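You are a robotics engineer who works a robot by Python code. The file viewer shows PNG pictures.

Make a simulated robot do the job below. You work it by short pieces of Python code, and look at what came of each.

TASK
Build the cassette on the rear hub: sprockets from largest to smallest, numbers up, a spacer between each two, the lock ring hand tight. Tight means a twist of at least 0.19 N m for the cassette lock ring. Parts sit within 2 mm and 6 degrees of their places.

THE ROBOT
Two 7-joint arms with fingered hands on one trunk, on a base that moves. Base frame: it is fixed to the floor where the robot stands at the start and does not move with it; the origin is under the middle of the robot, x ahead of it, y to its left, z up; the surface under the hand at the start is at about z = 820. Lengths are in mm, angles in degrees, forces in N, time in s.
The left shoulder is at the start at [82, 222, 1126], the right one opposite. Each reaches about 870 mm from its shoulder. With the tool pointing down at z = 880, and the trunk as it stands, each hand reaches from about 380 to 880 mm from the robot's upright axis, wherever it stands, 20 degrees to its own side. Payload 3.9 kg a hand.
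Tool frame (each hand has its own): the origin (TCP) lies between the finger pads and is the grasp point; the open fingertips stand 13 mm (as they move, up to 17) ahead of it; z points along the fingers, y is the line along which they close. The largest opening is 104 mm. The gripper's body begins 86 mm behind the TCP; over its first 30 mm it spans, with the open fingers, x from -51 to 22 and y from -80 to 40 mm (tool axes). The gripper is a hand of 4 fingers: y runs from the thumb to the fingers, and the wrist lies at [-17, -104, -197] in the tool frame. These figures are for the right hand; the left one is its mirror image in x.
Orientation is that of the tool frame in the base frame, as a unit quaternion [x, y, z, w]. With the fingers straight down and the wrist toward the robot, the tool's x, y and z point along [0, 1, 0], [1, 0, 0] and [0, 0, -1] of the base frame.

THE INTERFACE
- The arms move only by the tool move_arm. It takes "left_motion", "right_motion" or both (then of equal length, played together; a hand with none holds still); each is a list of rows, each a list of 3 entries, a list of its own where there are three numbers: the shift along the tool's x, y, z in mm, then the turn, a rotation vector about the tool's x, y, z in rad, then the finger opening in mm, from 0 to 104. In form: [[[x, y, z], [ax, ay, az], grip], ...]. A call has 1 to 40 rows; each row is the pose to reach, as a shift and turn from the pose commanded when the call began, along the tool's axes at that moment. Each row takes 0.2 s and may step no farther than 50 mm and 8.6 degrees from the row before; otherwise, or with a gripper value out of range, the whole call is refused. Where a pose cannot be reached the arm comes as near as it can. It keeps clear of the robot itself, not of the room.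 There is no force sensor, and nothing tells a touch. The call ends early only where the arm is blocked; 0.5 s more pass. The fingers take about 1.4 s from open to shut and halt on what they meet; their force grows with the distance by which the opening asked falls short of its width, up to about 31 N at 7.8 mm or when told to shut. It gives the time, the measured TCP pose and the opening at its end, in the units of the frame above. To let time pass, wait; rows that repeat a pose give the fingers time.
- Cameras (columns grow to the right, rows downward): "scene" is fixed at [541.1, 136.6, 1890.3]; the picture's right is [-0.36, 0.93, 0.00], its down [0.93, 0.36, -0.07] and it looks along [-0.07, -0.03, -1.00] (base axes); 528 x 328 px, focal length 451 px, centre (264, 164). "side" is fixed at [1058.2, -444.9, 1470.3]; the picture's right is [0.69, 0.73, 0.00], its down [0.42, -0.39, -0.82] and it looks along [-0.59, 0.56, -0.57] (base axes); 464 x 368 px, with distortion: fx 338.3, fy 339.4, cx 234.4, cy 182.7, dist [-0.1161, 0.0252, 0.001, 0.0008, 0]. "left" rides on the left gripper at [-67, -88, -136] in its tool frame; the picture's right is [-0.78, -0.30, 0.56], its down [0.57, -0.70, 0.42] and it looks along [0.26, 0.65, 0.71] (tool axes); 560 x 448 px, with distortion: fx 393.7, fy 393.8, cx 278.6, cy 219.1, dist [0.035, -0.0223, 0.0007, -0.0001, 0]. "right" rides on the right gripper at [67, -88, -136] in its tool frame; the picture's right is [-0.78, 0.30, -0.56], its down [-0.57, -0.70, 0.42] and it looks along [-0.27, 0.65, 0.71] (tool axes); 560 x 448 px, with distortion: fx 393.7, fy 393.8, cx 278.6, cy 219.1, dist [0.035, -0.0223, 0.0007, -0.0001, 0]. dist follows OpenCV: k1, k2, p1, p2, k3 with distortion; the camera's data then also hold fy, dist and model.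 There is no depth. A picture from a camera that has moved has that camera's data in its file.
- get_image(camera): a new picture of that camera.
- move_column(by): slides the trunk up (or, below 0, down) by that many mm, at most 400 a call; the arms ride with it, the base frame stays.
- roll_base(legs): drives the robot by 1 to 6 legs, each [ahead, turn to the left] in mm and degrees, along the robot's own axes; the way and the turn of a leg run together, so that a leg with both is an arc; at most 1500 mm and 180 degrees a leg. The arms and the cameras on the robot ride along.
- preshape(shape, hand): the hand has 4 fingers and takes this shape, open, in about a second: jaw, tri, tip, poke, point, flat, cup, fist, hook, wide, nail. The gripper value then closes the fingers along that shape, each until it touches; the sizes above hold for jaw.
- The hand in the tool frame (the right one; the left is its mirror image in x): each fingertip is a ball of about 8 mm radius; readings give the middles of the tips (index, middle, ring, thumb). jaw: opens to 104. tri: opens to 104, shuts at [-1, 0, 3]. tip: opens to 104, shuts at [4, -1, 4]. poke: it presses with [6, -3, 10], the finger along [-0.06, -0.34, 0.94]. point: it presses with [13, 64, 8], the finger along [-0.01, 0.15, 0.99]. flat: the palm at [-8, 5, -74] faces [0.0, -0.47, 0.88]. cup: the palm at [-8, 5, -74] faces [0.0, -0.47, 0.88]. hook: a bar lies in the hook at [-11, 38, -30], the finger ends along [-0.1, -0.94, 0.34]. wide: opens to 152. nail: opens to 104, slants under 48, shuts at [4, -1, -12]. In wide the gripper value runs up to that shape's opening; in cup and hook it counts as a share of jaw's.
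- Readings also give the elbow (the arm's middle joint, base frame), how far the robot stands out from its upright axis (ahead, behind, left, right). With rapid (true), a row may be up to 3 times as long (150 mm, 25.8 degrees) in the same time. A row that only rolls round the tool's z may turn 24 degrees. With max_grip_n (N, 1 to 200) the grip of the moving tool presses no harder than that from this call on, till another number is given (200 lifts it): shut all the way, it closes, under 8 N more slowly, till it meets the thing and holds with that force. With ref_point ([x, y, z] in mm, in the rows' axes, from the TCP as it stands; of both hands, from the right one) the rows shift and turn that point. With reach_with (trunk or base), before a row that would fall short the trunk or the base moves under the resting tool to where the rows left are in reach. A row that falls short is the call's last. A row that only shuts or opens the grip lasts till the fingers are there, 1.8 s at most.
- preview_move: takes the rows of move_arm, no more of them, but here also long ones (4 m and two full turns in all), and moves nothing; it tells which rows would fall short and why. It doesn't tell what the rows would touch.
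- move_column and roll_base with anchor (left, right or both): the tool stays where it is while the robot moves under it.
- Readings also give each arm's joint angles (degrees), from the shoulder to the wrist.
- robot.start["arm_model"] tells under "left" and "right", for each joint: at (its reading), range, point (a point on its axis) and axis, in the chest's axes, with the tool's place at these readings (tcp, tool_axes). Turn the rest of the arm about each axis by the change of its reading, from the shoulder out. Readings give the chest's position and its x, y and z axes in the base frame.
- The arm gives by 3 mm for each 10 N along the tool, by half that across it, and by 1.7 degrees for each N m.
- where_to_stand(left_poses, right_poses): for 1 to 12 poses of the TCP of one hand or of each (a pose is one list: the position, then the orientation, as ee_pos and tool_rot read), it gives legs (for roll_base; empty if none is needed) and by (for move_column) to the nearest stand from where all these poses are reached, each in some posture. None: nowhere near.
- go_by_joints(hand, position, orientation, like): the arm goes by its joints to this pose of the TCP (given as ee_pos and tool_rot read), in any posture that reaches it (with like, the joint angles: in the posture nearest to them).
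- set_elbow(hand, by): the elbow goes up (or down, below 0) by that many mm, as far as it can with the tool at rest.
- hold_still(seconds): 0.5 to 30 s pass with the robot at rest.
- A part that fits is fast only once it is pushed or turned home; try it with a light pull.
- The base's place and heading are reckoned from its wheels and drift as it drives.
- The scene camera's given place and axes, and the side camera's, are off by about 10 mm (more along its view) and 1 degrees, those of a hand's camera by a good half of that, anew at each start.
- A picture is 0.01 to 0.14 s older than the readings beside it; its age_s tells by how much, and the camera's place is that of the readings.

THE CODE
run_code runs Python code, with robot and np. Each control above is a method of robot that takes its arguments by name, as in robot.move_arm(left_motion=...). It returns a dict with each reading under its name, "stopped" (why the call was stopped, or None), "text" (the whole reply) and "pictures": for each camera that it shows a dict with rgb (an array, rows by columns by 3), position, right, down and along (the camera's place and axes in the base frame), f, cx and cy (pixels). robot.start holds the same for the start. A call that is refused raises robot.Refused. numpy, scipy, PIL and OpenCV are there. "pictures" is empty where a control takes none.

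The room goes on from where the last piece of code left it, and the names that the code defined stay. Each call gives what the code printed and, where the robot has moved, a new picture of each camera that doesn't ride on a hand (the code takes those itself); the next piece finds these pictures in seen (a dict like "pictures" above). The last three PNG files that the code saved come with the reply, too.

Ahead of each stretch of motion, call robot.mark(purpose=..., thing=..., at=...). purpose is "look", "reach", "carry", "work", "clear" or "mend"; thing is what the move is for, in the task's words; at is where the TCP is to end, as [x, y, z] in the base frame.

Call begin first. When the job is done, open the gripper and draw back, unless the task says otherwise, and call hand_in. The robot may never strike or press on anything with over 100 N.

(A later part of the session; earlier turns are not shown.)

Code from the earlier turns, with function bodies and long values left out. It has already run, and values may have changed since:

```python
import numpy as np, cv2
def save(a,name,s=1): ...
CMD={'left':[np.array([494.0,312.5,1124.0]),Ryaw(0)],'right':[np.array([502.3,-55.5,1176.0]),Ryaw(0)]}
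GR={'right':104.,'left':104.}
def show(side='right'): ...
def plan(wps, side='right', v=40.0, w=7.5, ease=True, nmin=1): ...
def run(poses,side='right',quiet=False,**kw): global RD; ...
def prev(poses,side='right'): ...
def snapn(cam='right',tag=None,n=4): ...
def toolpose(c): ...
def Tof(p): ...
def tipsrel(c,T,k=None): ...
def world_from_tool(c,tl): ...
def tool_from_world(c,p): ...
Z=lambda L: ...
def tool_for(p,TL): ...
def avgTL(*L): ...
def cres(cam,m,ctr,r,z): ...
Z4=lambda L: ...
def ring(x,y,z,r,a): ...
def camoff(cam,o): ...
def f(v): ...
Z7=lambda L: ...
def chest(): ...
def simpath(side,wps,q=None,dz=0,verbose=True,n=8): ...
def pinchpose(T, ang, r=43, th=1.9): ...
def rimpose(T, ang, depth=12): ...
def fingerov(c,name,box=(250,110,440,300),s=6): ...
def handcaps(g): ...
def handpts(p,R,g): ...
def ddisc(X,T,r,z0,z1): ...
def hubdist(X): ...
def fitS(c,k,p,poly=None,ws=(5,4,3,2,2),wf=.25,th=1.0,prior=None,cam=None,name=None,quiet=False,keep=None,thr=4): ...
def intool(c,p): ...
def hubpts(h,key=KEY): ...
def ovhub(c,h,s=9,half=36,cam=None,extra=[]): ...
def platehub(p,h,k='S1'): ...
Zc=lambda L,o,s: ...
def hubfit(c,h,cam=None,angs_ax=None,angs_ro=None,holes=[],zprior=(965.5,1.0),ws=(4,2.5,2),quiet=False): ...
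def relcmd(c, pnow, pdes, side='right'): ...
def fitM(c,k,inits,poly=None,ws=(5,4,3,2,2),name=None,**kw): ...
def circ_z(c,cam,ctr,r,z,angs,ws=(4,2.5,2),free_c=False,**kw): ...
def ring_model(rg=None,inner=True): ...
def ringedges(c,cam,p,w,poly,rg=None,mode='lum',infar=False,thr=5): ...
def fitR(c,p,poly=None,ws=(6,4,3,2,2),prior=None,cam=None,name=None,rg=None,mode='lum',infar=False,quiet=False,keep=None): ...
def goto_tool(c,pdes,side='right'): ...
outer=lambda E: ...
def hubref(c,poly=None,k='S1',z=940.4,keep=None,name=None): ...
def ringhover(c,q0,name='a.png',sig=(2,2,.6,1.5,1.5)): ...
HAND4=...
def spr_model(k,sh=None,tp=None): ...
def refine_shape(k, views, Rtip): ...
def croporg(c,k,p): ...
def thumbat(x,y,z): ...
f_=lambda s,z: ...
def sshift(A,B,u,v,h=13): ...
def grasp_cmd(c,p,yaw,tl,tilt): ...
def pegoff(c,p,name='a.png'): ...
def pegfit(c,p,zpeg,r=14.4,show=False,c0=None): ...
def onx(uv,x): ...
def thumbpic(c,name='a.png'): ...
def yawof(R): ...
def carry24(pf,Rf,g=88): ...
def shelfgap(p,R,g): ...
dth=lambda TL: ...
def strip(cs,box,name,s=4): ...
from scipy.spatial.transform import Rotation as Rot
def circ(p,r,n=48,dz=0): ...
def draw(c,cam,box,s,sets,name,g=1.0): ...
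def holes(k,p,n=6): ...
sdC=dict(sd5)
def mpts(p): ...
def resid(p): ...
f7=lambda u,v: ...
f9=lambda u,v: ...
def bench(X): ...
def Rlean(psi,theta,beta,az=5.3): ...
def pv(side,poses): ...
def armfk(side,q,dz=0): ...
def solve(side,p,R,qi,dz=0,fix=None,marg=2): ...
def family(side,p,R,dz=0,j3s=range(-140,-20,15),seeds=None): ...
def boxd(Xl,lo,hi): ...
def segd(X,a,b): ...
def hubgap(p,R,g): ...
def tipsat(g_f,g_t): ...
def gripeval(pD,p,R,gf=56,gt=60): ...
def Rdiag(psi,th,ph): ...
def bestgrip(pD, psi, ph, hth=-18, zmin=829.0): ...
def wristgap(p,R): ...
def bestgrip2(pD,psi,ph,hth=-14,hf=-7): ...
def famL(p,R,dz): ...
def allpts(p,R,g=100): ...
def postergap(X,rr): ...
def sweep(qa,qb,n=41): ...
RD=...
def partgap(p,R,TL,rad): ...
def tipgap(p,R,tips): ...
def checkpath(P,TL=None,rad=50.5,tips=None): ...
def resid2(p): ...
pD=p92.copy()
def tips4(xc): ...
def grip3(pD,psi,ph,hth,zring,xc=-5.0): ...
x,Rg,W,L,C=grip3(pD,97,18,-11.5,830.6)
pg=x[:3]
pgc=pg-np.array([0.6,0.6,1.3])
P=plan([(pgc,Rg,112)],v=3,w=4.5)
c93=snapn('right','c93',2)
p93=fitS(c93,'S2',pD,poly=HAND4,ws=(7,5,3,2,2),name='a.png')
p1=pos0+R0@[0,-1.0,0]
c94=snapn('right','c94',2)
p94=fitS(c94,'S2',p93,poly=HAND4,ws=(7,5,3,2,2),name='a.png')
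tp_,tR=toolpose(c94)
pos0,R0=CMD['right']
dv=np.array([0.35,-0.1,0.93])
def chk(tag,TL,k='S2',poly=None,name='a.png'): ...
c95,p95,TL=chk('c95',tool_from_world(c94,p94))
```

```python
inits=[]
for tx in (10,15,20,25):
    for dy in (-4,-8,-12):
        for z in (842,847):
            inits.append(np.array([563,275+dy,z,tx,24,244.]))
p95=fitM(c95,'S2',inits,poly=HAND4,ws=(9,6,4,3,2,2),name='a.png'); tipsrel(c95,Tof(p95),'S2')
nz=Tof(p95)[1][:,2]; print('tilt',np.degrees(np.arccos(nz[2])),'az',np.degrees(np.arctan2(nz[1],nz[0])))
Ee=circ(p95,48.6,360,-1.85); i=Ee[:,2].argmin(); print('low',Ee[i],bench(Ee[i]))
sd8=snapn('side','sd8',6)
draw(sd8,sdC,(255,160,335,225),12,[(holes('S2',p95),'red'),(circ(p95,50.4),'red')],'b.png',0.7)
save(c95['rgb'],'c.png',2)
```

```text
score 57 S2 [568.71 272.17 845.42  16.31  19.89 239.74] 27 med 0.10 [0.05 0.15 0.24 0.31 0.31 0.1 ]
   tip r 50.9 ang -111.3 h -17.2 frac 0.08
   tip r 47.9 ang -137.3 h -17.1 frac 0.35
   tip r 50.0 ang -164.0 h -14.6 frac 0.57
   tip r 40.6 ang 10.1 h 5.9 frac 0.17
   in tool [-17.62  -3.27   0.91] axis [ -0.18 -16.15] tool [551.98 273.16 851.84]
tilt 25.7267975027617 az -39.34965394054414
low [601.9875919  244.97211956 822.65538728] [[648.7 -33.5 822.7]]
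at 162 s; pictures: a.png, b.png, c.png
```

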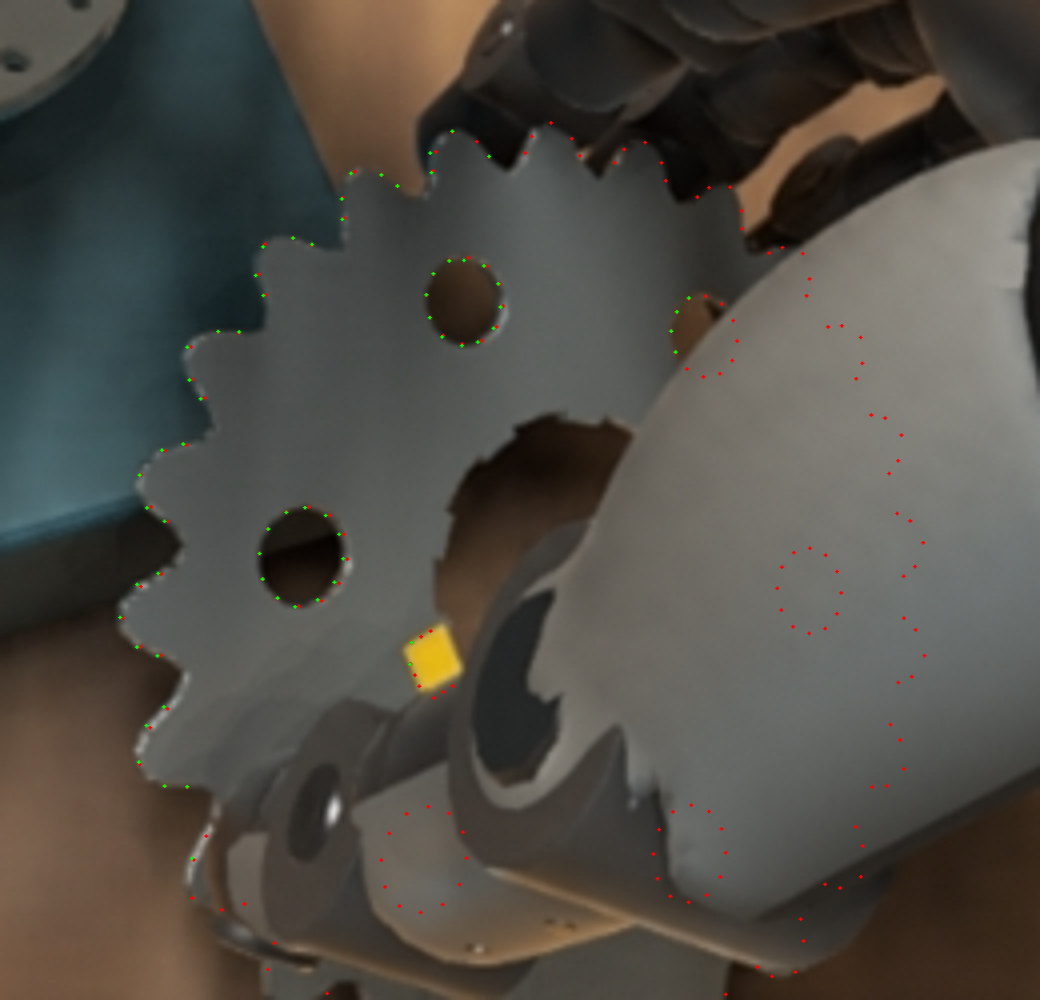

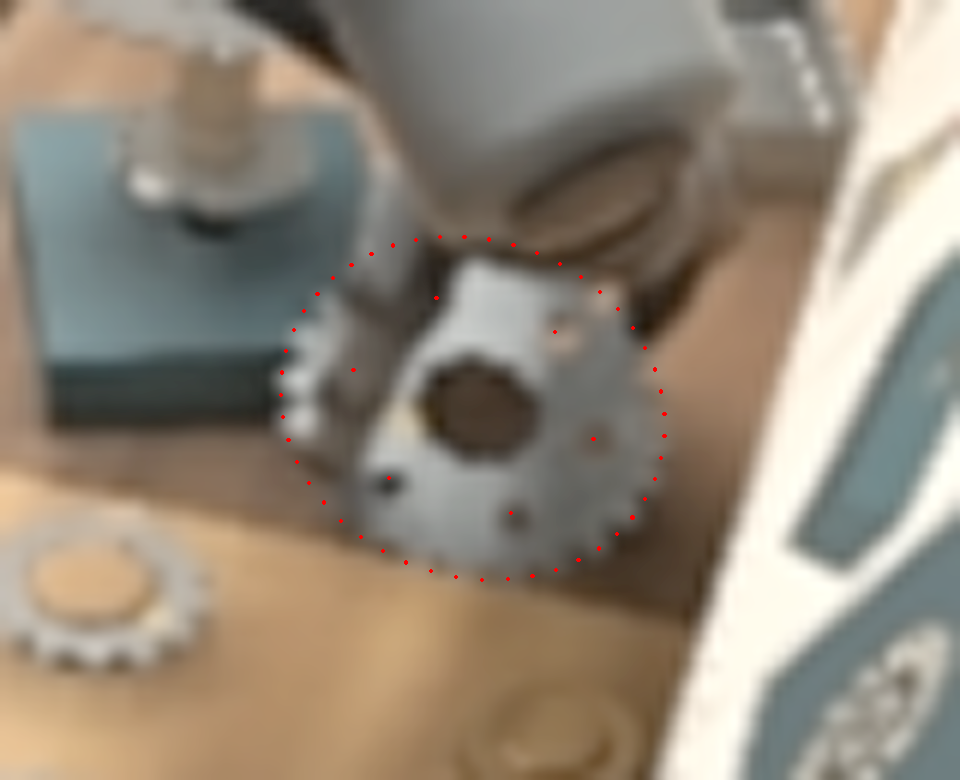

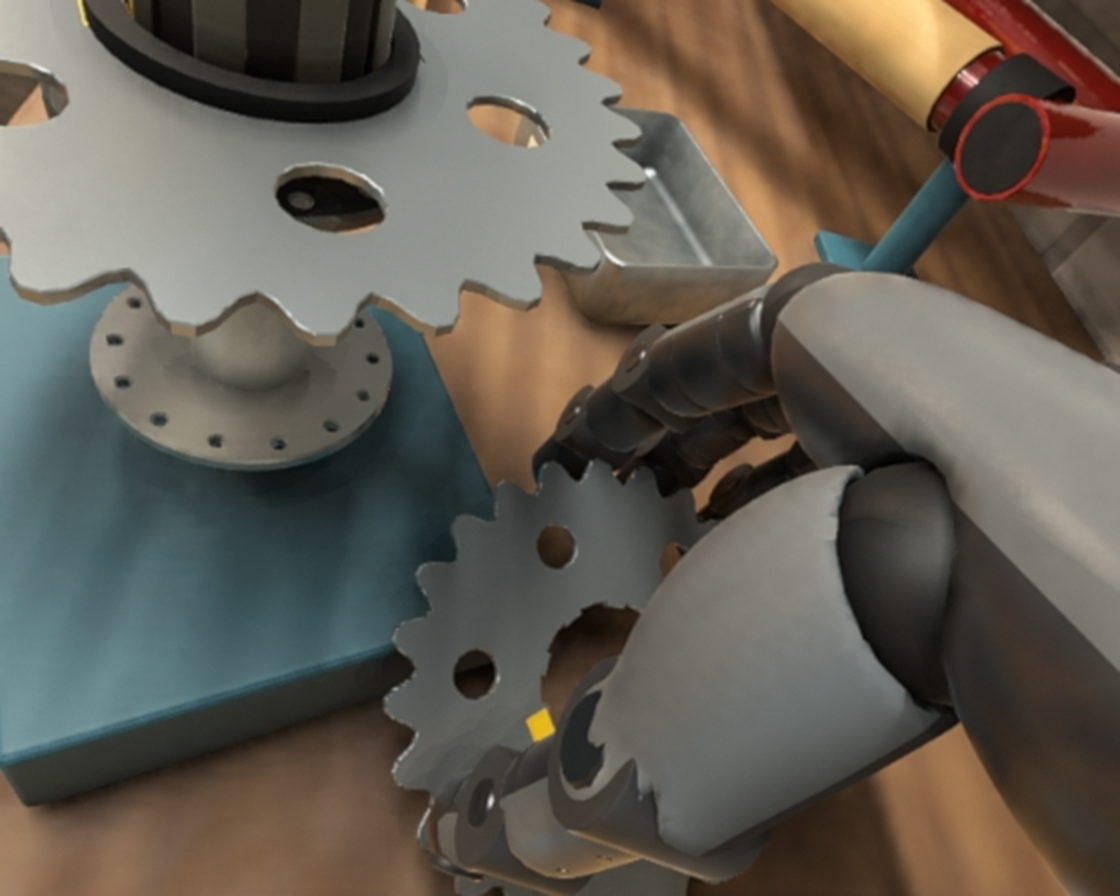

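```python
pos0,R0=CMD['right']
robot.mark(purpose="mend",thing="24T sprocket",at=[float(v) for v in (pos0+[-2,0,-4]).round(1)])
run([(pos0+[-1,0,-2],R0,88),(pos0+[-2,0,-4],R0,98),(pos0+[-2,1,-4],R0,108),(pos0+[-2,2,-3],R0,116)])
c96=snapn('right','c96',2)
inits=[np.array([x_,272.,844,tx,23,k]) for x_ in (566,570,574) for tx in (0,5,10,15) for k in (236,241,246)]
p96=fitM(c96,'S2',inits,poly=HAND4,ws=(9,6,4,3,2,2),name='a.png'); tipsrel(c96,Tof(p96),'S2')
save(c96['rgb'],'b.png',2)
```

```text
t 163.5 stop None pos [549.2, 274.2, 848.9] d [-0.5 -0.6  0.3] yaw 97.0 drot [ 0.24 -0.12 -0.03] grip 122.4
   tips [[11.2, 60.8, 1.9], [-10.7, 64.7, 1.0], [-34.8, 65.2, -2.4], [-0.1, -66.4, -1.8]] q [79.0, 44.4, -80.5, 83.5, 123.4, -48.5, -26.7] elbow [506.1, -133.6, 1125.2] chest [37.5, 8.6, 1121.2]
score 46 S2 [569.   272.95 843.59   7.02  23.31 242.22] 25 med 0.09 [0.06 0.28 0.44 0.34 0.28 0.11]
   tip r 71.7 ang -122.2 h -14.8 frac 0.35
   tip r 70.0 ang -140.1 h -12.8 frac 0.16
   tip r 72.7 ang -159.2 h -7.7 frac 0.89
   tip r 62.8 ang 16.8 h 6.4 frac 0.62
   in tool [-18.47  -6.02  -2.  ] axis [-4.29 -7.52] tool [550.24 276.56 847.63]
at 164 s; pictures: scene, side, a.png, b.png
```

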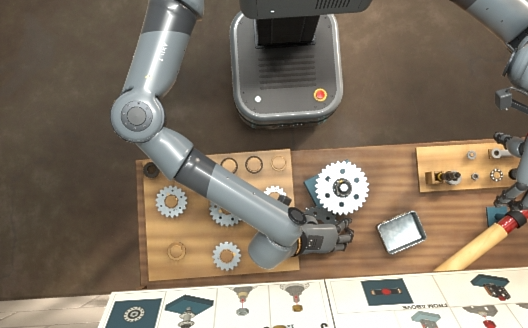

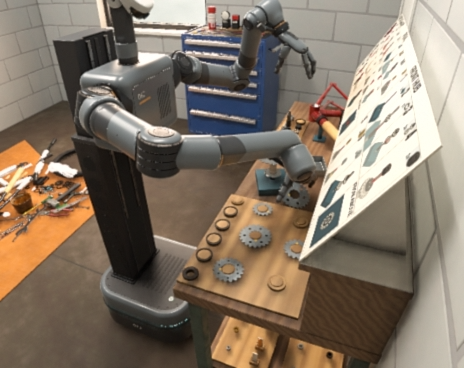

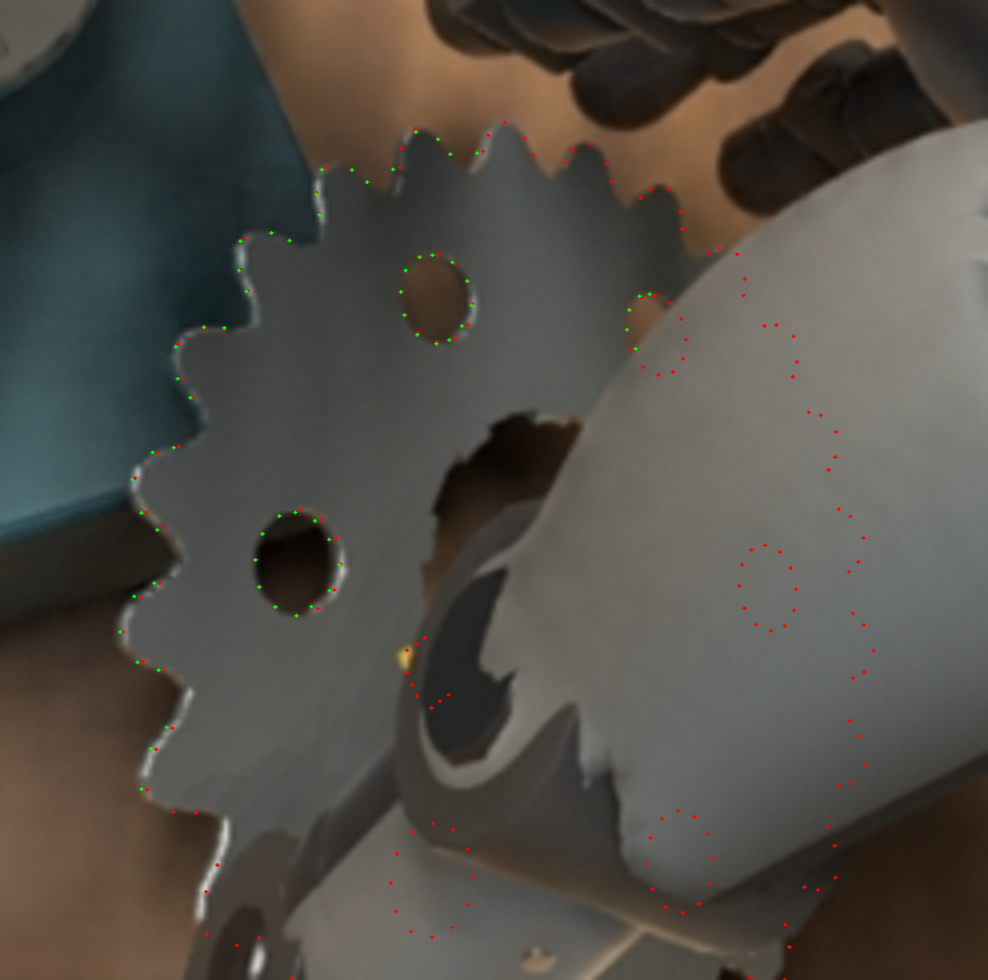

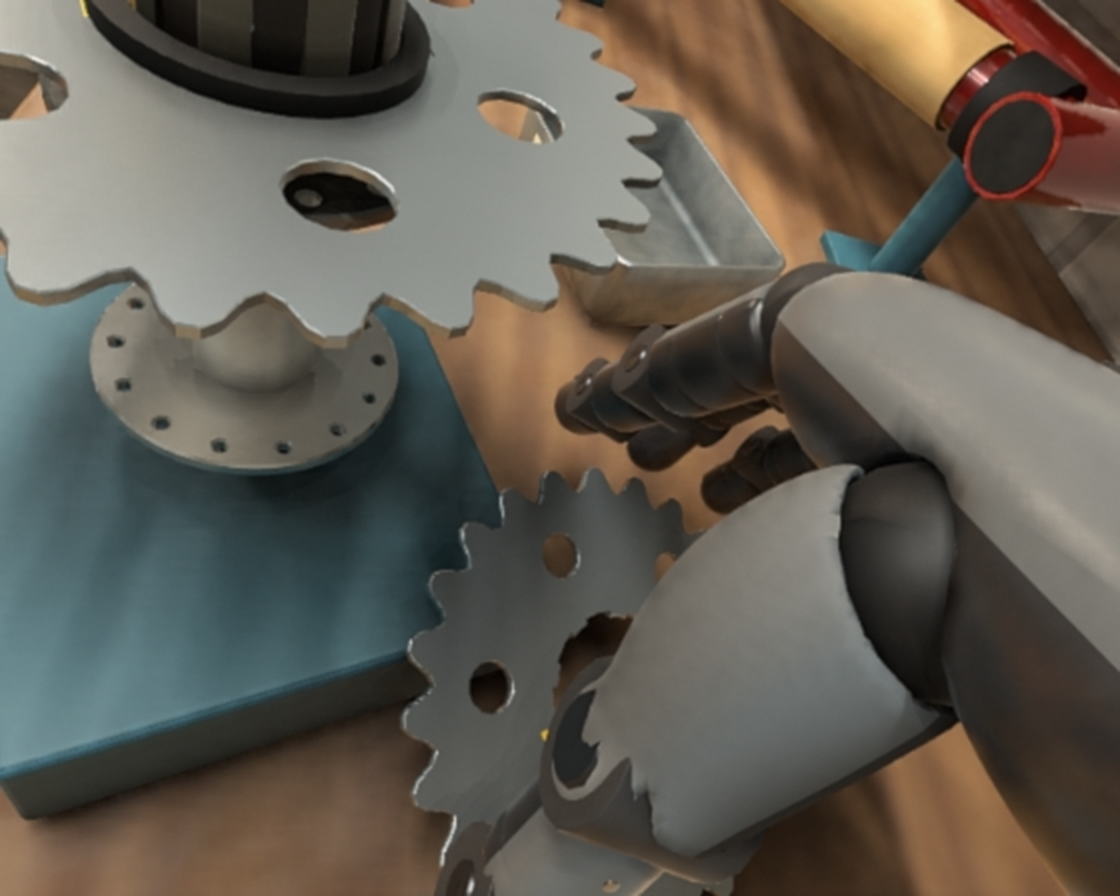

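```python
def borepose(pD,psi,beta=3.0,mis=0.0,C=(-1,-33,0.9)):
    T=Tof(pD); nz=T[1][:,2]
    y=np.array([np.cos(np.radians(psi)),np.sin(np.radians(psi)),0]); y-=nz*(y@nz); y/=np.linalg.norm(y)
    z=-nz; R=np.c_[np.cross(y,z),y,z]
    R=R@Rot.from_rotvec([0,np.radians(mis),0]).as_matrix()@Rot.from_rotvec([-np.radians(beta),0,0]).as_matrix()
    return T[0]-R@np.array(C),R
for psi in (70,76,82):
  for mis in (0,4,-4):
    p,R=borepose(p96,psi,3.0,mis,(-1,-33,0.4)); T=Tof(p96)
    t4=np.array([[8.5,22.3,3.9],[-11,22.5,3.8],[-35,60,0],[0,-24.4,2.9]]); W=p+t4@R.T; L=(W-T[0])@T[1]
    X,rr=allpts(p,R,60); q,e=solve('right',p,R,np.array(RD['right_joint angles']))
    print(psi,mis,p.round(1),round(yawof(R)),'r',np.hypot(L[:,0],L[:,1]).round(1),'h',L[:,2].round(1),'z',W[:,2].round(0),'hub',hubgap(p,R,60),'poster',round(postergap(X,rr)),q.round(0))
```

```text
70 0 [579.9 304.1 845.2] 69 r [56.2 56.5 98.9  8.8] h [-0.6 -0.5  5.3 -2. ] z [846. 838. 832. 842.] hub [52. 48. 58. 47.] poster 29 [ 84.  45. -91.  86. 116. -29.   6.]
70 4 [580.1 304.  845.2] 69 r [56.2 56.5 99.   8.8] h [ 0.1 -1.2  2.9 -2. ] z [846. 837. 830. 842.] hub [58. 54. 65. 53.] poster 21 [ 83.  45. -89.  83. 124. -31.   0.]
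70 -4 [579.8 304.1 845.2] 70 r [56.2 56.5 98.7  8.8] h [-1.3  0.2  7.6 -2.1] z [845. 838. 835. 842.] hub [47. 42. 51. 41.] poster 37 [ 85.  46. -93.  90. 107. -28.  14.]
76 0 [577.2 304.8 846.5] 74 r [56.2 56.5 98.9  8.8] h [-0.6 -0.5  5.3 -2. ] z [848. 840. 836. 842.] hub [52. 51. 59. 49.] poster 22 [ 81.  45. -86.  84. 120. -33.  -4.]
76 4 [577.3 304.8 846.5] 74 r [56.2 56.5 99.   8.8] h [ 0.1 -1.2  2.9 -2. ] z [849. 839. 834. 842.] hub [58. 57. 66. 55.] poster 13 [ 79.  44. -84.  80. 126. -36.  -9.]
76 -4 [577.  304.8 846.5] 74 r [56.2 56.5 98.7  8.8] h [-1.3  0.2  7.6 -2.1] z [847. 841. 838. 842.] hub [47. 44. 53. 43.] poster 32 [ 83.  46. -89.  88. 113. -30.   2.]
82 0 [574.3 305.3 847.8] 79 r [56.2 56.5 98.9  8.8] h [-0.6 -0.5  5.3 -2. ] z [850. 842. 840. 843.] hub [52. 52. 61. 52.] poster 16 [ 79.  44. -82.  81. 124. -36. -14.]
82 4 [574.5 305.2 847.8] 79 r [56.2 56.5 99.   8.8] h [ 0.1 -1.2  2.9 -2. ] z [851. 842. 838. 843.] hub [58. 58. 68. 59.] poster 6 [ 76.  42. -79.  77. 128. -41. -17.]
82 -4 [574.2 305.3 847.8] 79 r [56.2 56.5 98.7  8.8] h [-1.3  0.2  7.6 -2.1] z [849. 843. 842. 843.] hub [47. 45. 54. 46.] poster 26 [ 80.  45. -85.  85. 118. -33.  -9.]
at 164 s; pictures: none, as the robot has not moved
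```

```python
pg,Rg=borepose(p96,74,3.0,-2,(-1,-33,0.4)); pre=pg-Rg[:,2]*18
pos0,R0=CMD['right']
robot.mark(purpose="mend",thing="24T sprocket",at=[float(v) for v in pg.round(1)])
W=[(pos0+[8,3,16],Rot.from_rotvec([0,0,np.radians(-4)]).as_matrix()@R0,110),(pre,Rg,104)]
P=plan(W,v=20,w=7)
t4=np.array([[12,62,2],[-11,63,2],[-35,63,-1],[0,-63,0]]); T=Tof(p96)
for p,R,g in P:
    L=(p+t4@R.T-T[0])@T[1]; d=np.hypot(np.maximum(np.hypot(L[:,0],L[:,1])-48.6,0),np.maximum(L[:,2],0))-8
    X,rr=allpts(p,R,g); print(p.round(0),d.round(0),round(postergap(X,rr)))
run(P,max_grip_n=30)
RD=robot.preshape(shape='tri',hand='right'); GR['right']=104; show()
p1=pg-Rg[:,2]*14
run([(pre,Rg,76),(pre*.5+p1*.5,Rg,48),(p1,Rg,48)])
c97=snapn('right','c97',3); save(c97['rgb'],'b.png',2)
```

```text
[554. 276. 860.] [18. 13. 15. 12.] 19
[562. 280. 865.] [20. 17. 22. 14.] 20
[572. 288. 864.] [27. 26. 33. 12.] 22
[580. 296. 864.] [36. 37. 43. 10.] 23
[584. 302. 863.] [43. 44. 50.  9.] 24
t 164.9 stop None pos [584.9, 302.6, 861.6] d [ 0.6  0.9 -1.1] yaw 72.5 drot [-0.17 -0.05 -0.2 ] grip 105.3
   tips [[12.2, 59.3, 3.0], [-10.6, 60.2, 3.7], [-34.3, 60.7, 0.4], [0.1, -59.4, 0.6]] q [84.6, 46.3, -89.4, 86.3, 117.6, -31.5, 1.2] elbow [504.3, -135.7, 1151.0] chest [37.4, 7.7, 1121.6]
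t 165.8 stop None pos [584.9, 302.3, 861.7] d [ 0.6  0.6 -1. ] yaw 72.6 drot [-0.05 -0.19 -0.11] grip 95.1
   tips [[12.2, 59.3, 3.0], [-10.6, 60.2, 3.7], [-29.9, -7.7, -51.0], [0.1, -59.4, 0.6]] q [84.6, 46.3, -89.4, 86.4, 117.5, -31.5, 1.1] elbow [503.7, -136.0, 1149.3] chest [37.4, 7.6, 1121.6]
t 167.6 stop None pos [583.6, 302.3, 858.3] d [ 0.7 -0.1 -0.7] yaw 72.7 drot [-0.17 -0.19 -0.07] grip 49.2
   tips [[10.6, 31.0, 3.9], [-10.8, 32.6, 3.4], [-30.5, -7.2, -54.0], [0.3, -32.0, 3.4]] q [84.3, 45.9, -89.5, 86.1, 117.2, -31.2, 1.1] elbow [504.1, -136.0, 1148.8] chest [37.4, 7.6, 1121.6]
at 168 s; pictures: scene, side, b.png
```

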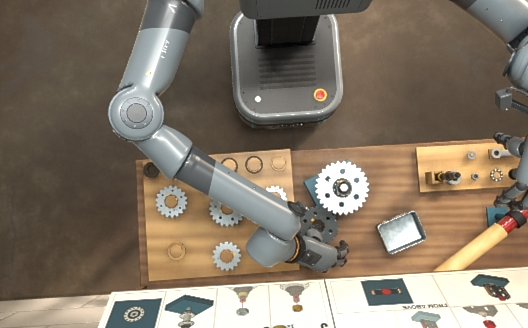

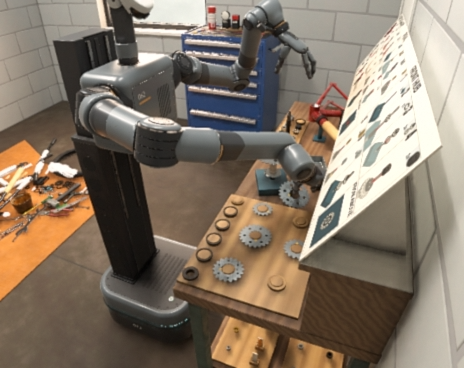

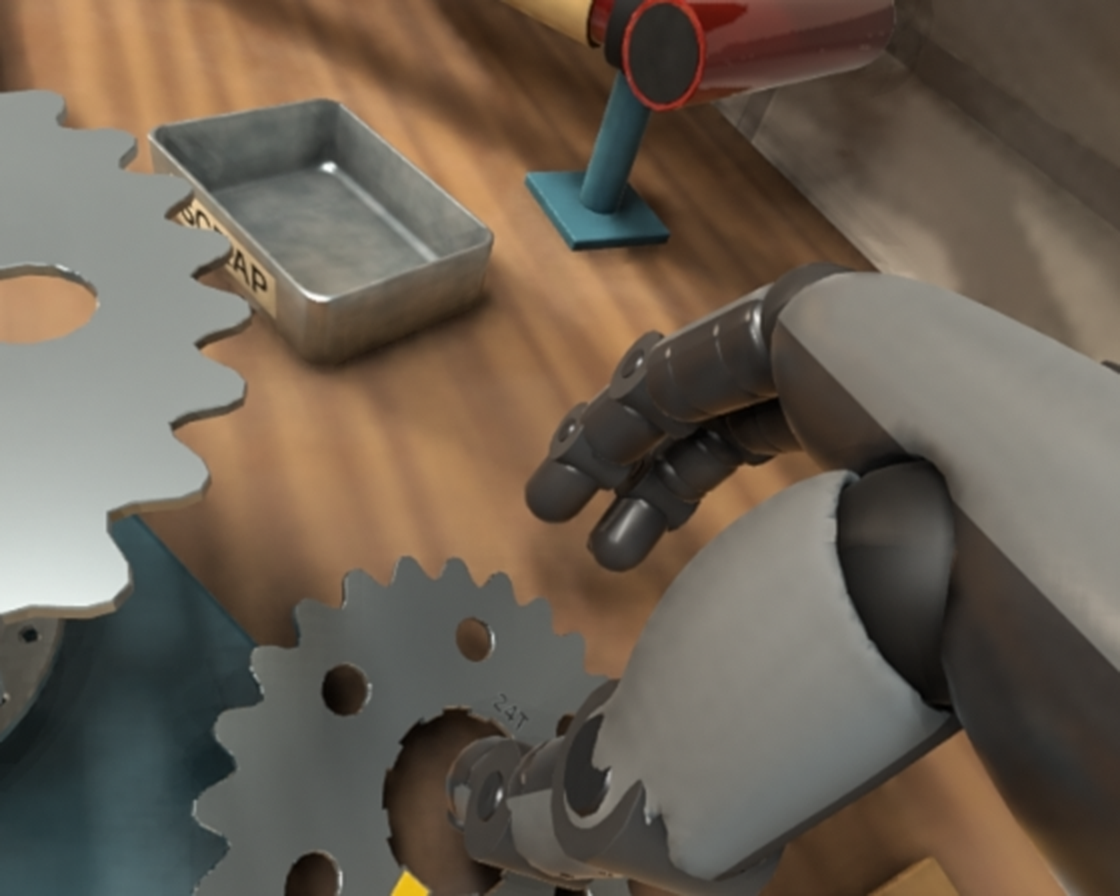

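```python
HANDB=np.array([[560,180],[430,120],[350,130],[290,170],[255,235],[262,265],[290,292],[318,292],[322,310],[300,338],[272,360],[235,362],[218,385],[222,420],[245,448],[560,448]],float)
p97=fitS(c97,'S2',p96,poly=HANDB,ws=(9,6,4,3,2,2),name='a.png'); tipsrel(c97,Tof(p97),'S2')
```

```text
S2 [569.18 272.65 843.31   7.56  23.63 242.17] 45 med 0.10 [0.04 0.1  0.23 0.17 0.14 0.04]
   tip r 66.6 ang -159.1 h 12.9 frac 0.89
   tip r 68.1 ang -177.4 h 14.5 frac 0.67
   tip r 37.3 ang 143.4 h 70.8 frac 0.06
   tip r 2.8 ang -160.8 h 11.0 frac 0.78
   in tool [  0.43 -35.23  14.32] axis [-2.57  2.6 ] tool [585.04 303.82 858.23]
at 168 s; pictures: a.png
```

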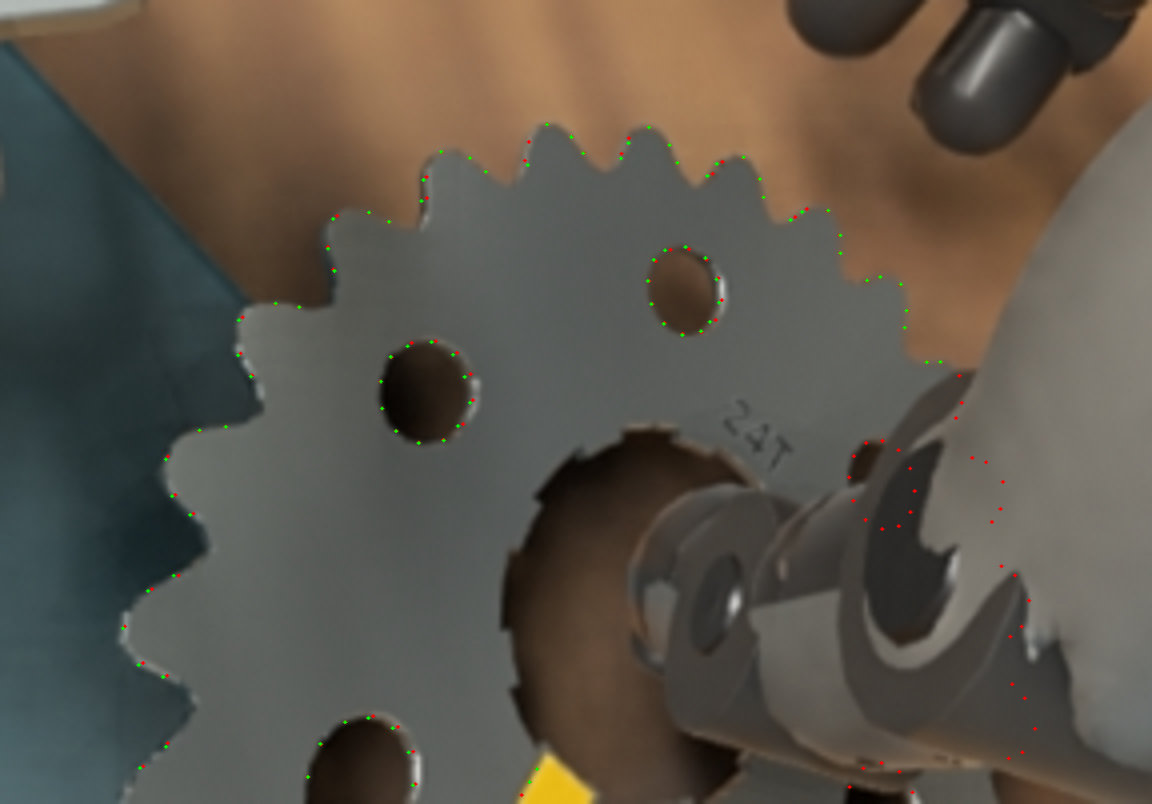

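```python
pos0,R0=CMD['right']
d=R0@np.array([1.1,-2.2,13.9])
run([(pos0+d*0.45,R0,48),(pos0+d*0.85,R0,48),(pos0+d,R0,48)])
c98=snapn('right','c98',2)
p98=fitS(c98,'S2',p97,poly=HANDB,ws=(9,6,4,3,2,2),name='a.png'); tipsrel(c98,Tof(p98),'S2')
```

```text
t 168.7 stop None pos [576.4, 301.6, 845.0] d [-0.  -1.2 -1.5] yaw 72.7 drot [-0.17 -0.19 -0.07] grip 46.9
   tips [[10.6, 31.0, 3.9], [-10.8, 32.6, 3.4], [-30.5, -7.2, -54.0], [0.2, -33.0, 2.7]] q [83.7, 45.7, -90.7, 87.4, 115.7, -29.1, 2.4] elbow [503.1, -137.0, 1145.3] chest [37.4, 7.6, 1121.6]
S2 [569.15 272.93 842.23   7.49  23.59 242.33] 44 med 0.11 [0.04 0.09 0.18 0.13 0.13 0.04]
   tip r 64.3 ang -157.8 h -1.2 frac 0.98
   tip r 65.4 ang -176.8 h 0.3 frac 0.71
   tip r 34.9 ang 141.4 h 56.6 frac 0.93
   tip r 1.6 ang -49.4 h -2.5 frac 0.20
   in tool [ -1.35 -32.09   0.26] axis [-2.46  2.65] tool [577.57 303.83 844.69]
at 169 s; pictures: scene, side, a.png
```

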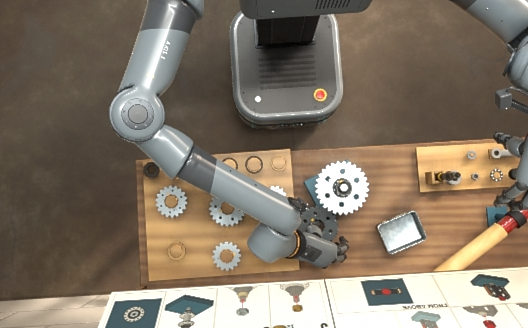

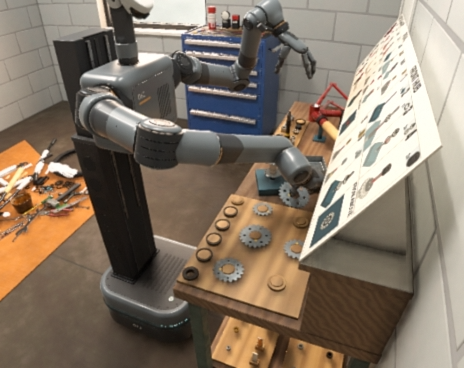

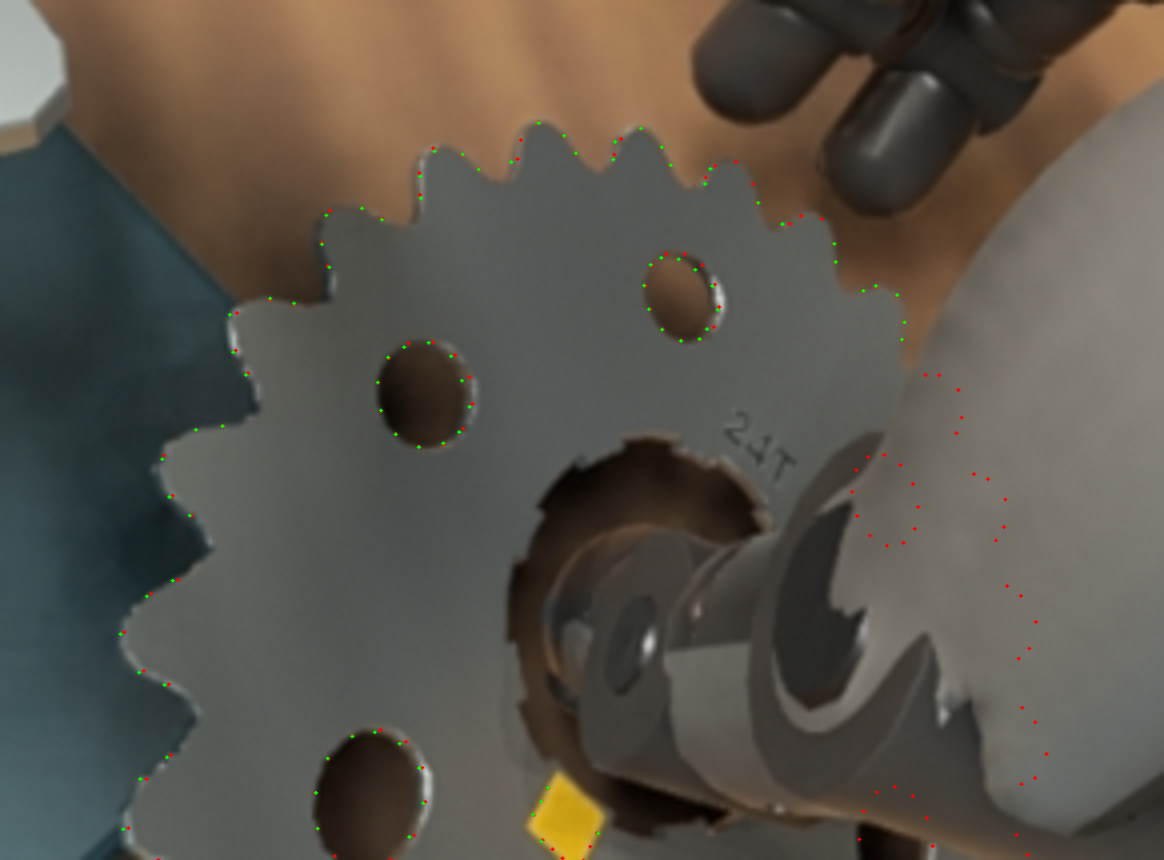

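```python
pos0,R0=CMD['right']
p1=pos0+R0@np.array([-0.6,0.6,0.2])
run([(p1,R0,38),(p1,R0,10),(p1,R0,10)],max_grip_n=8)
c99=snapn('right','c99',2)
p99=fitS(c99,'S2',p98,poly=HANDB,ws=(9,6,4,3,2,2),name='a.png'); tipsrel(c99,Tof(p99),'S2')
```

```text
t 170.8 stop None pos [578.1, 303.8, 846.0] d [ 1.   0.6 -0.1] yaw 72.7 drot [-0.17 -0.19 -0.07] grip 26.2
   tips [[9.4, 22.1, 3.5], [-11.0, 20.5, 3.4], [-30.0, -6.3, -60.0], [0.0, -22.3, 2.1]] q [83.6, 45.5, -90.5, 87.0, 115.9, -29.3, 2.1] elbow [503.5, -136.4, 1144.5] chest [37.4, 7.6, 1121.6]
S2 [568.35 273.38 842.62   8.44  23.97 240.78] 46 med 0.09 [0.03 0.07 0.15 0.13 0.12 0.05]
   tip r 55.3 ang -158.2 h -2.1 frac 0.95
   tip r 54.4 ang -179.6 h -1.0 frac 0.52
   tip r 36.6 ang 144.4 h 62.4 frac 0.12
   tip r 10.3 ang -171.8 h -1.7 frac 0.05
   in tool [  0.75 -32.49   0.03] axis [-3.09  1.87] tool [578.67 304.16 844.11]
at 171 s; pictures: scene, side, a.png
```

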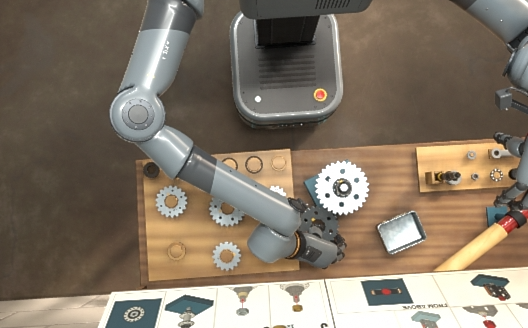

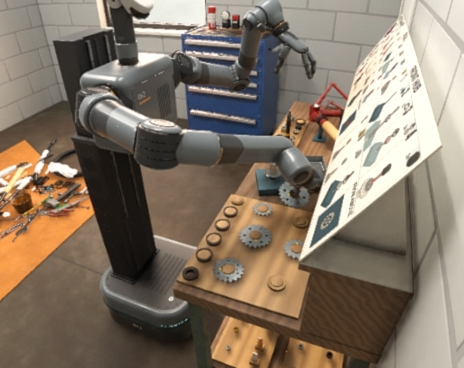

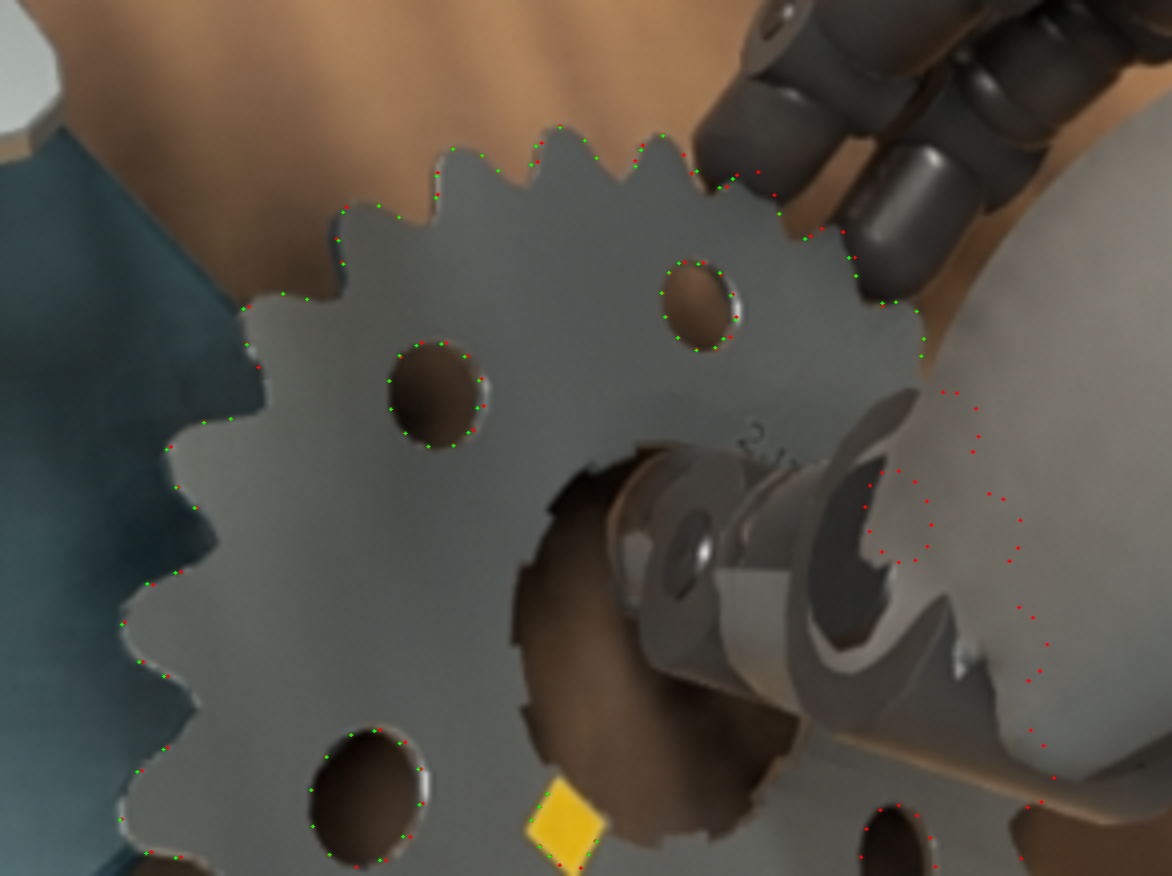

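```python
robot.mark(purpose="carry",thing="24T sprocket",at=[480,308,985])
pos0,R0=CMD['right']; dv=np.array([0.1,-0.15,0.98])
run([(pos0+dv*2.5,R0,10),(pos0+dv*7,R0,10),(pos0+dv*12,R0,10)])
c100,p100,TL=chk('c100',tool_from_world(c99,p99),poly=HANDB)
```

```text
t 171.8 stop None pos [579.0, 303.0, 860.2] d [0.7 1.6 2.3] yaw 72.6 drot [-0.06 -0.21 -0.1 ] grip 25.7
   tips [[9.4, 22.1, 3.5], [-11.0, 20.5, 3.4], [-30.1, -4.7, -65.0], [0.0, -22.3, 2.1]] q [84.6, 46.7, -89.9, 88.1, 115.9, -30.3, 3.0] elbow [503.8, -138.3, 1151.2] chest [37.4, 7.6, 1121.6]
S2 [ 568.06  272.82  857.19    9.46   22.49 -119.25] 46 med 0.12 [0.03 0.07 0.16 0.14 0.12 0.05]
   tip r 55.5 ang -158.1 h -1.7 frac 0.96
   tip r 54.4 ang -179.6 h -0.9 frac 0.53
   tip r 39.2 ang 146.6 h 67.8 frac 0.27
   tip r 10.3 ang -170.2 h -0.5 frac 0.15
   in tool [  0.52 -32.63   1.5 ] axis [-2.01  0.64] tool [578.74 303.54 860.19]
at 172 s; pictures: scene, side, a.png
```

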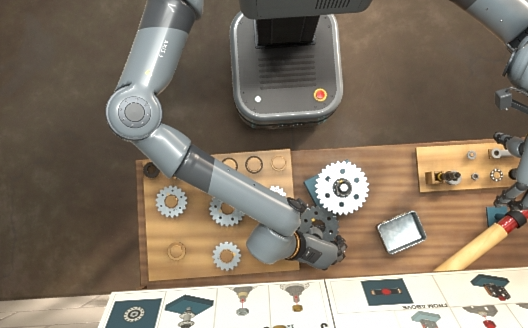

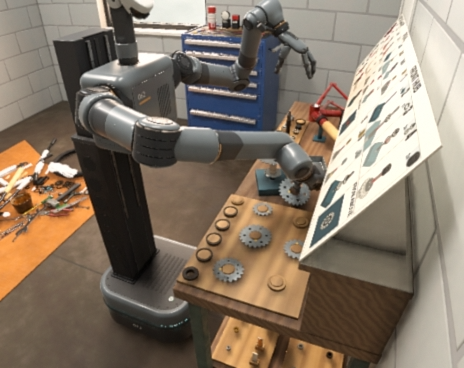

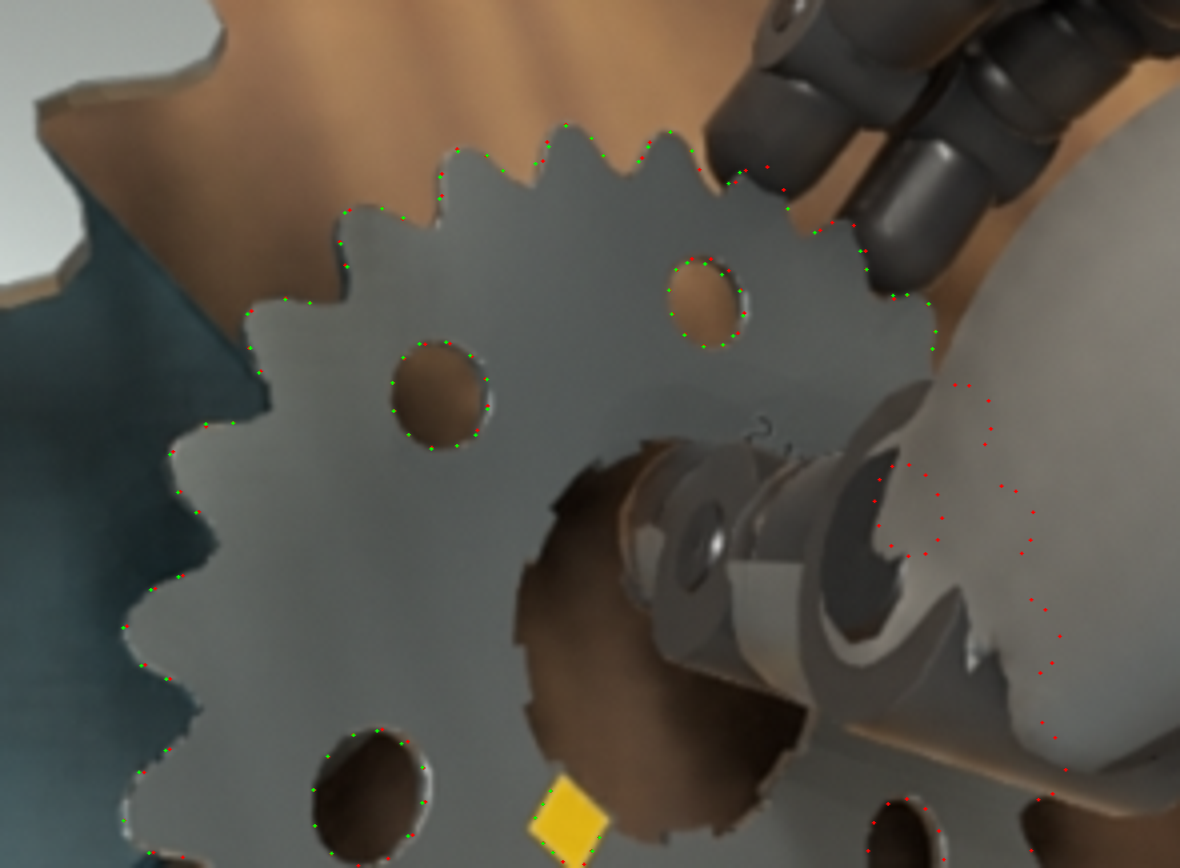

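```python
D=[[576,257,878,9,15,241]]
W=[(*tool_for(np.array(d,float),TL),10) for d in D]
P=plan(W,v=12,w=3.5); print(len(P)); checkpath(P,TL)
run(P)
c101,p101,TL=chk('c101',TL,poly=HANDB)
```

```text
3
   x    y    z   yaw  body tips part poster
[[581. 297. 866.  73.  49.  65.  27.  31.]
 [584. 292. 874.  73.  52.  69.  32.  32.]
 [586. 288. 882.  73.  55.  72.  38.  32.]]
t 172.8 stop None pos [585.8, 287.8, 883.3] d [-0.6  0.1  1.2] yaw 73.1 drot [-0.09 -0.03  0.22] grip 25.6
   tips [[9.4, 22.1, 3.5], [-11.0, 20.5, 3.4], [-30.1, -4.7, -65.0], [0.0, -22.3, 2.1]] q [91.9, 51.2, -97.9, 96.0, 107.5, -24.2, 10.8] elbow [499.5, -153.6, 1188.0] chest [38.3, 9.0, 1125.2]
S2 [ 575.84  258.94  877.74    8.89   14.95 -119.  ] 47 med 0.14 [0.04 0.07 0.16 0.14 0.13 0.05]
   tip r 55.4 ang -158.1 h -1.7 frac 0.96
   tip r 54.5 ang -179.5 h -1.0 frac 0.53
   tip r 39.6 ang 146.6 h 67.8 frac 0.27
   tip r 10.4 ang -171.4 h -0.4 frac 0.07
   in tool [  0.79 -32.66   1.55] axis [-1.85  0.56] tool [586.32 289.65 881.82]
at 173 s; pictures: scene, side, a.png
```

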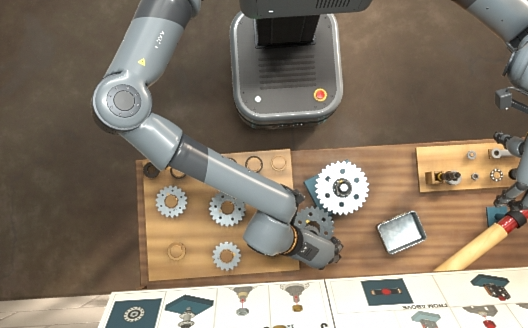

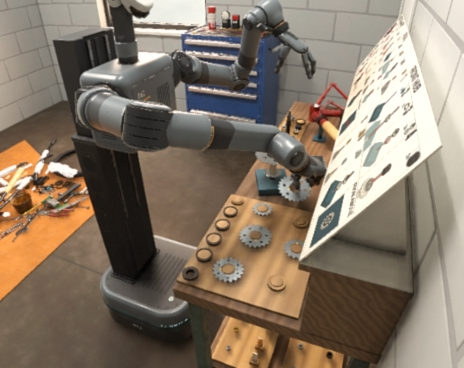

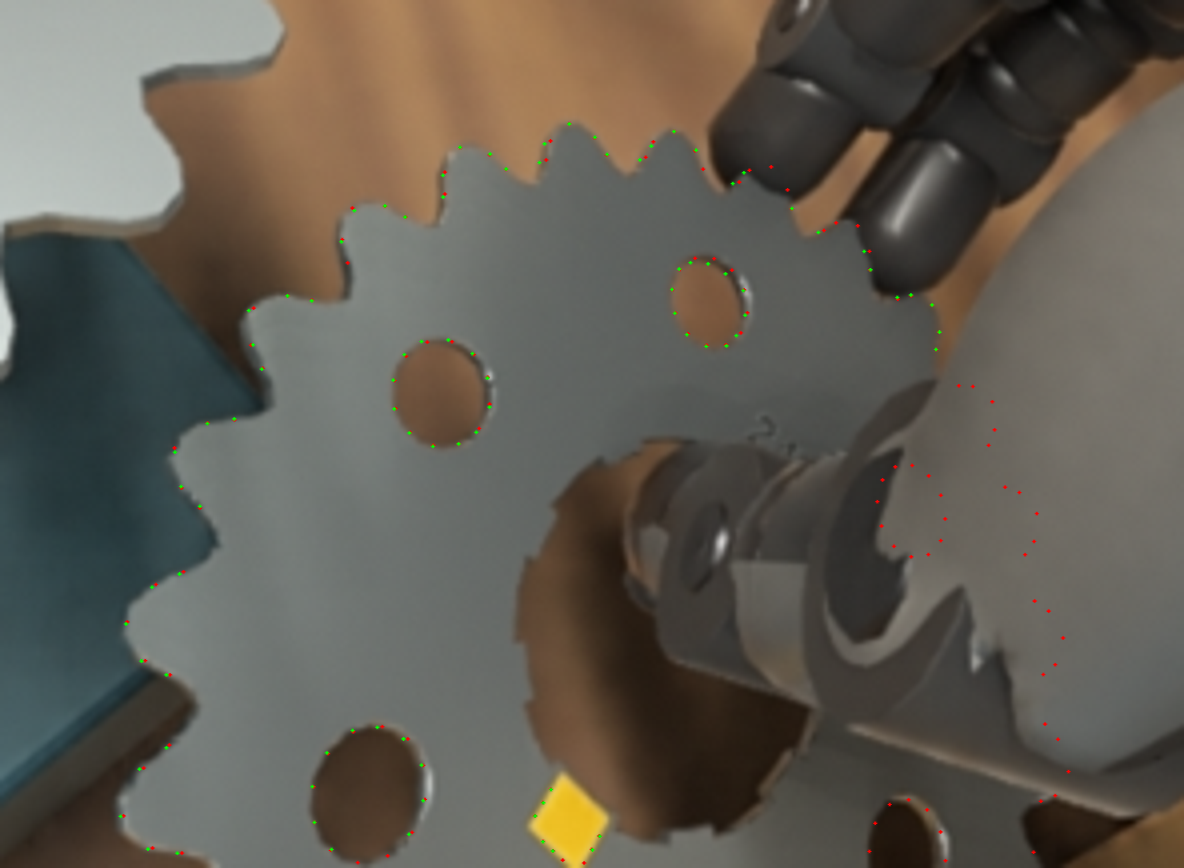

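```python
def landpose(tau,uaz,dz=0,du=0,key=241.,hub=(470.5,279.0),zs=963.2):
    u=np.array([np.cos(np.radians(uaz)),np.sin(np.radians(uaz))]); t=np.radians(tau)
    s=-16.4+16.4*np.cos(t)-1.85*np.sin(t)+du
    return np.array([hub[0]+s*u[0],hub[1]+s*u[1],zs+16.4*np.sin(t)+1.85*np.cos(t)+dz,tau*u[1],-tau*u[0],key])
pL=landpose(21,71,dz=5.5,du=-0.3); print(pL)
D=[[582,232,918,10,4,241],[566,226,968,13,-3,241],[520,252,988,17,-5,241],[478,273,984,19.5,-6.6,241],pL]
W=[(*tool_for(np.array(d,float),TL),10) for d in D]
P=plan(W,v=26,w=5); print(len(P)); checkpath(P,TL,tips=[RD['right_fingertips'][i] for i in (0,1,3)])
print(prev(P)[:300])
o=simpath('right',[(p,R) for p,R,g in P[1::2]],n=3)
```

```text
[469.83184894 277.05954843 976.30435816  19.85589009  -6.83693124 241.        ]
10
   x    y    z   yaw  body tips part poster
[[ 589.  280.  891.   73.   61.   69.   41.   23.]
 [ 591.  271.  903.   73.   69.   62.   33.   12.]
 [ 592.  263.  922.   73.   80.   55.   21.   11.]
 [ 588.  258.  950.   74.   99.   49.   11.   24.]
 [ 575.  256.  978.   74.  115.   50.   26.   43.]
 [ 550.  269.  995.   74.  114.   43.   24.   64.]
 [ 524.  284. 1000.   74.  108.   34.   18.   83.]
 [ 503.  294.  999.   74.   99.   18.   14.  100.]
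 [ 488.  301.  997.   74.   93.   14.   11.  111.]
 [ 479.  306.  990.   74.   84.    6.    3.  117.]]
every row is in reach
right fingertips at the last pose, as now bent (base frame): [[476.0, 329.0, 994.0], [495.0, 323.0, 994.0], [496.0, 271.0, 1049.0], [473.0, 287.0, 979.0]]
  q [  99.   56. -107.  104.   95.  -18.   23.] err 0.0 elbow [ 493. -168. 1224.] wrist [ 600.  135. 1080.] n 600
  q [ 104.   63. -111.  114.   68.  -17.   45.] err 0.0 elbow [ 481. -200. 1248.] wrist [ 569.  117. 1122.] n 565
  q [ 100.   67. -102.  122.   49.  -24.   60.] err 0.0 elbow [ 479. -224. 1239.] wrist [ 517.  115. 1154.] n 517
  q [ 94.  64. -95. 126.  34. -31.  72.] err 0.0 elbow [ 489. -211. 1214.] wrist [ 465.  132. 1148.] n 477
  q [ 91.  61. -93. 127.  27. -36.  77.] err 0.0 elbow [ 495. -199. 1198.] wrist [ 439.  141. 1135.] n 457
at 173 s; pictures: scene, side
```

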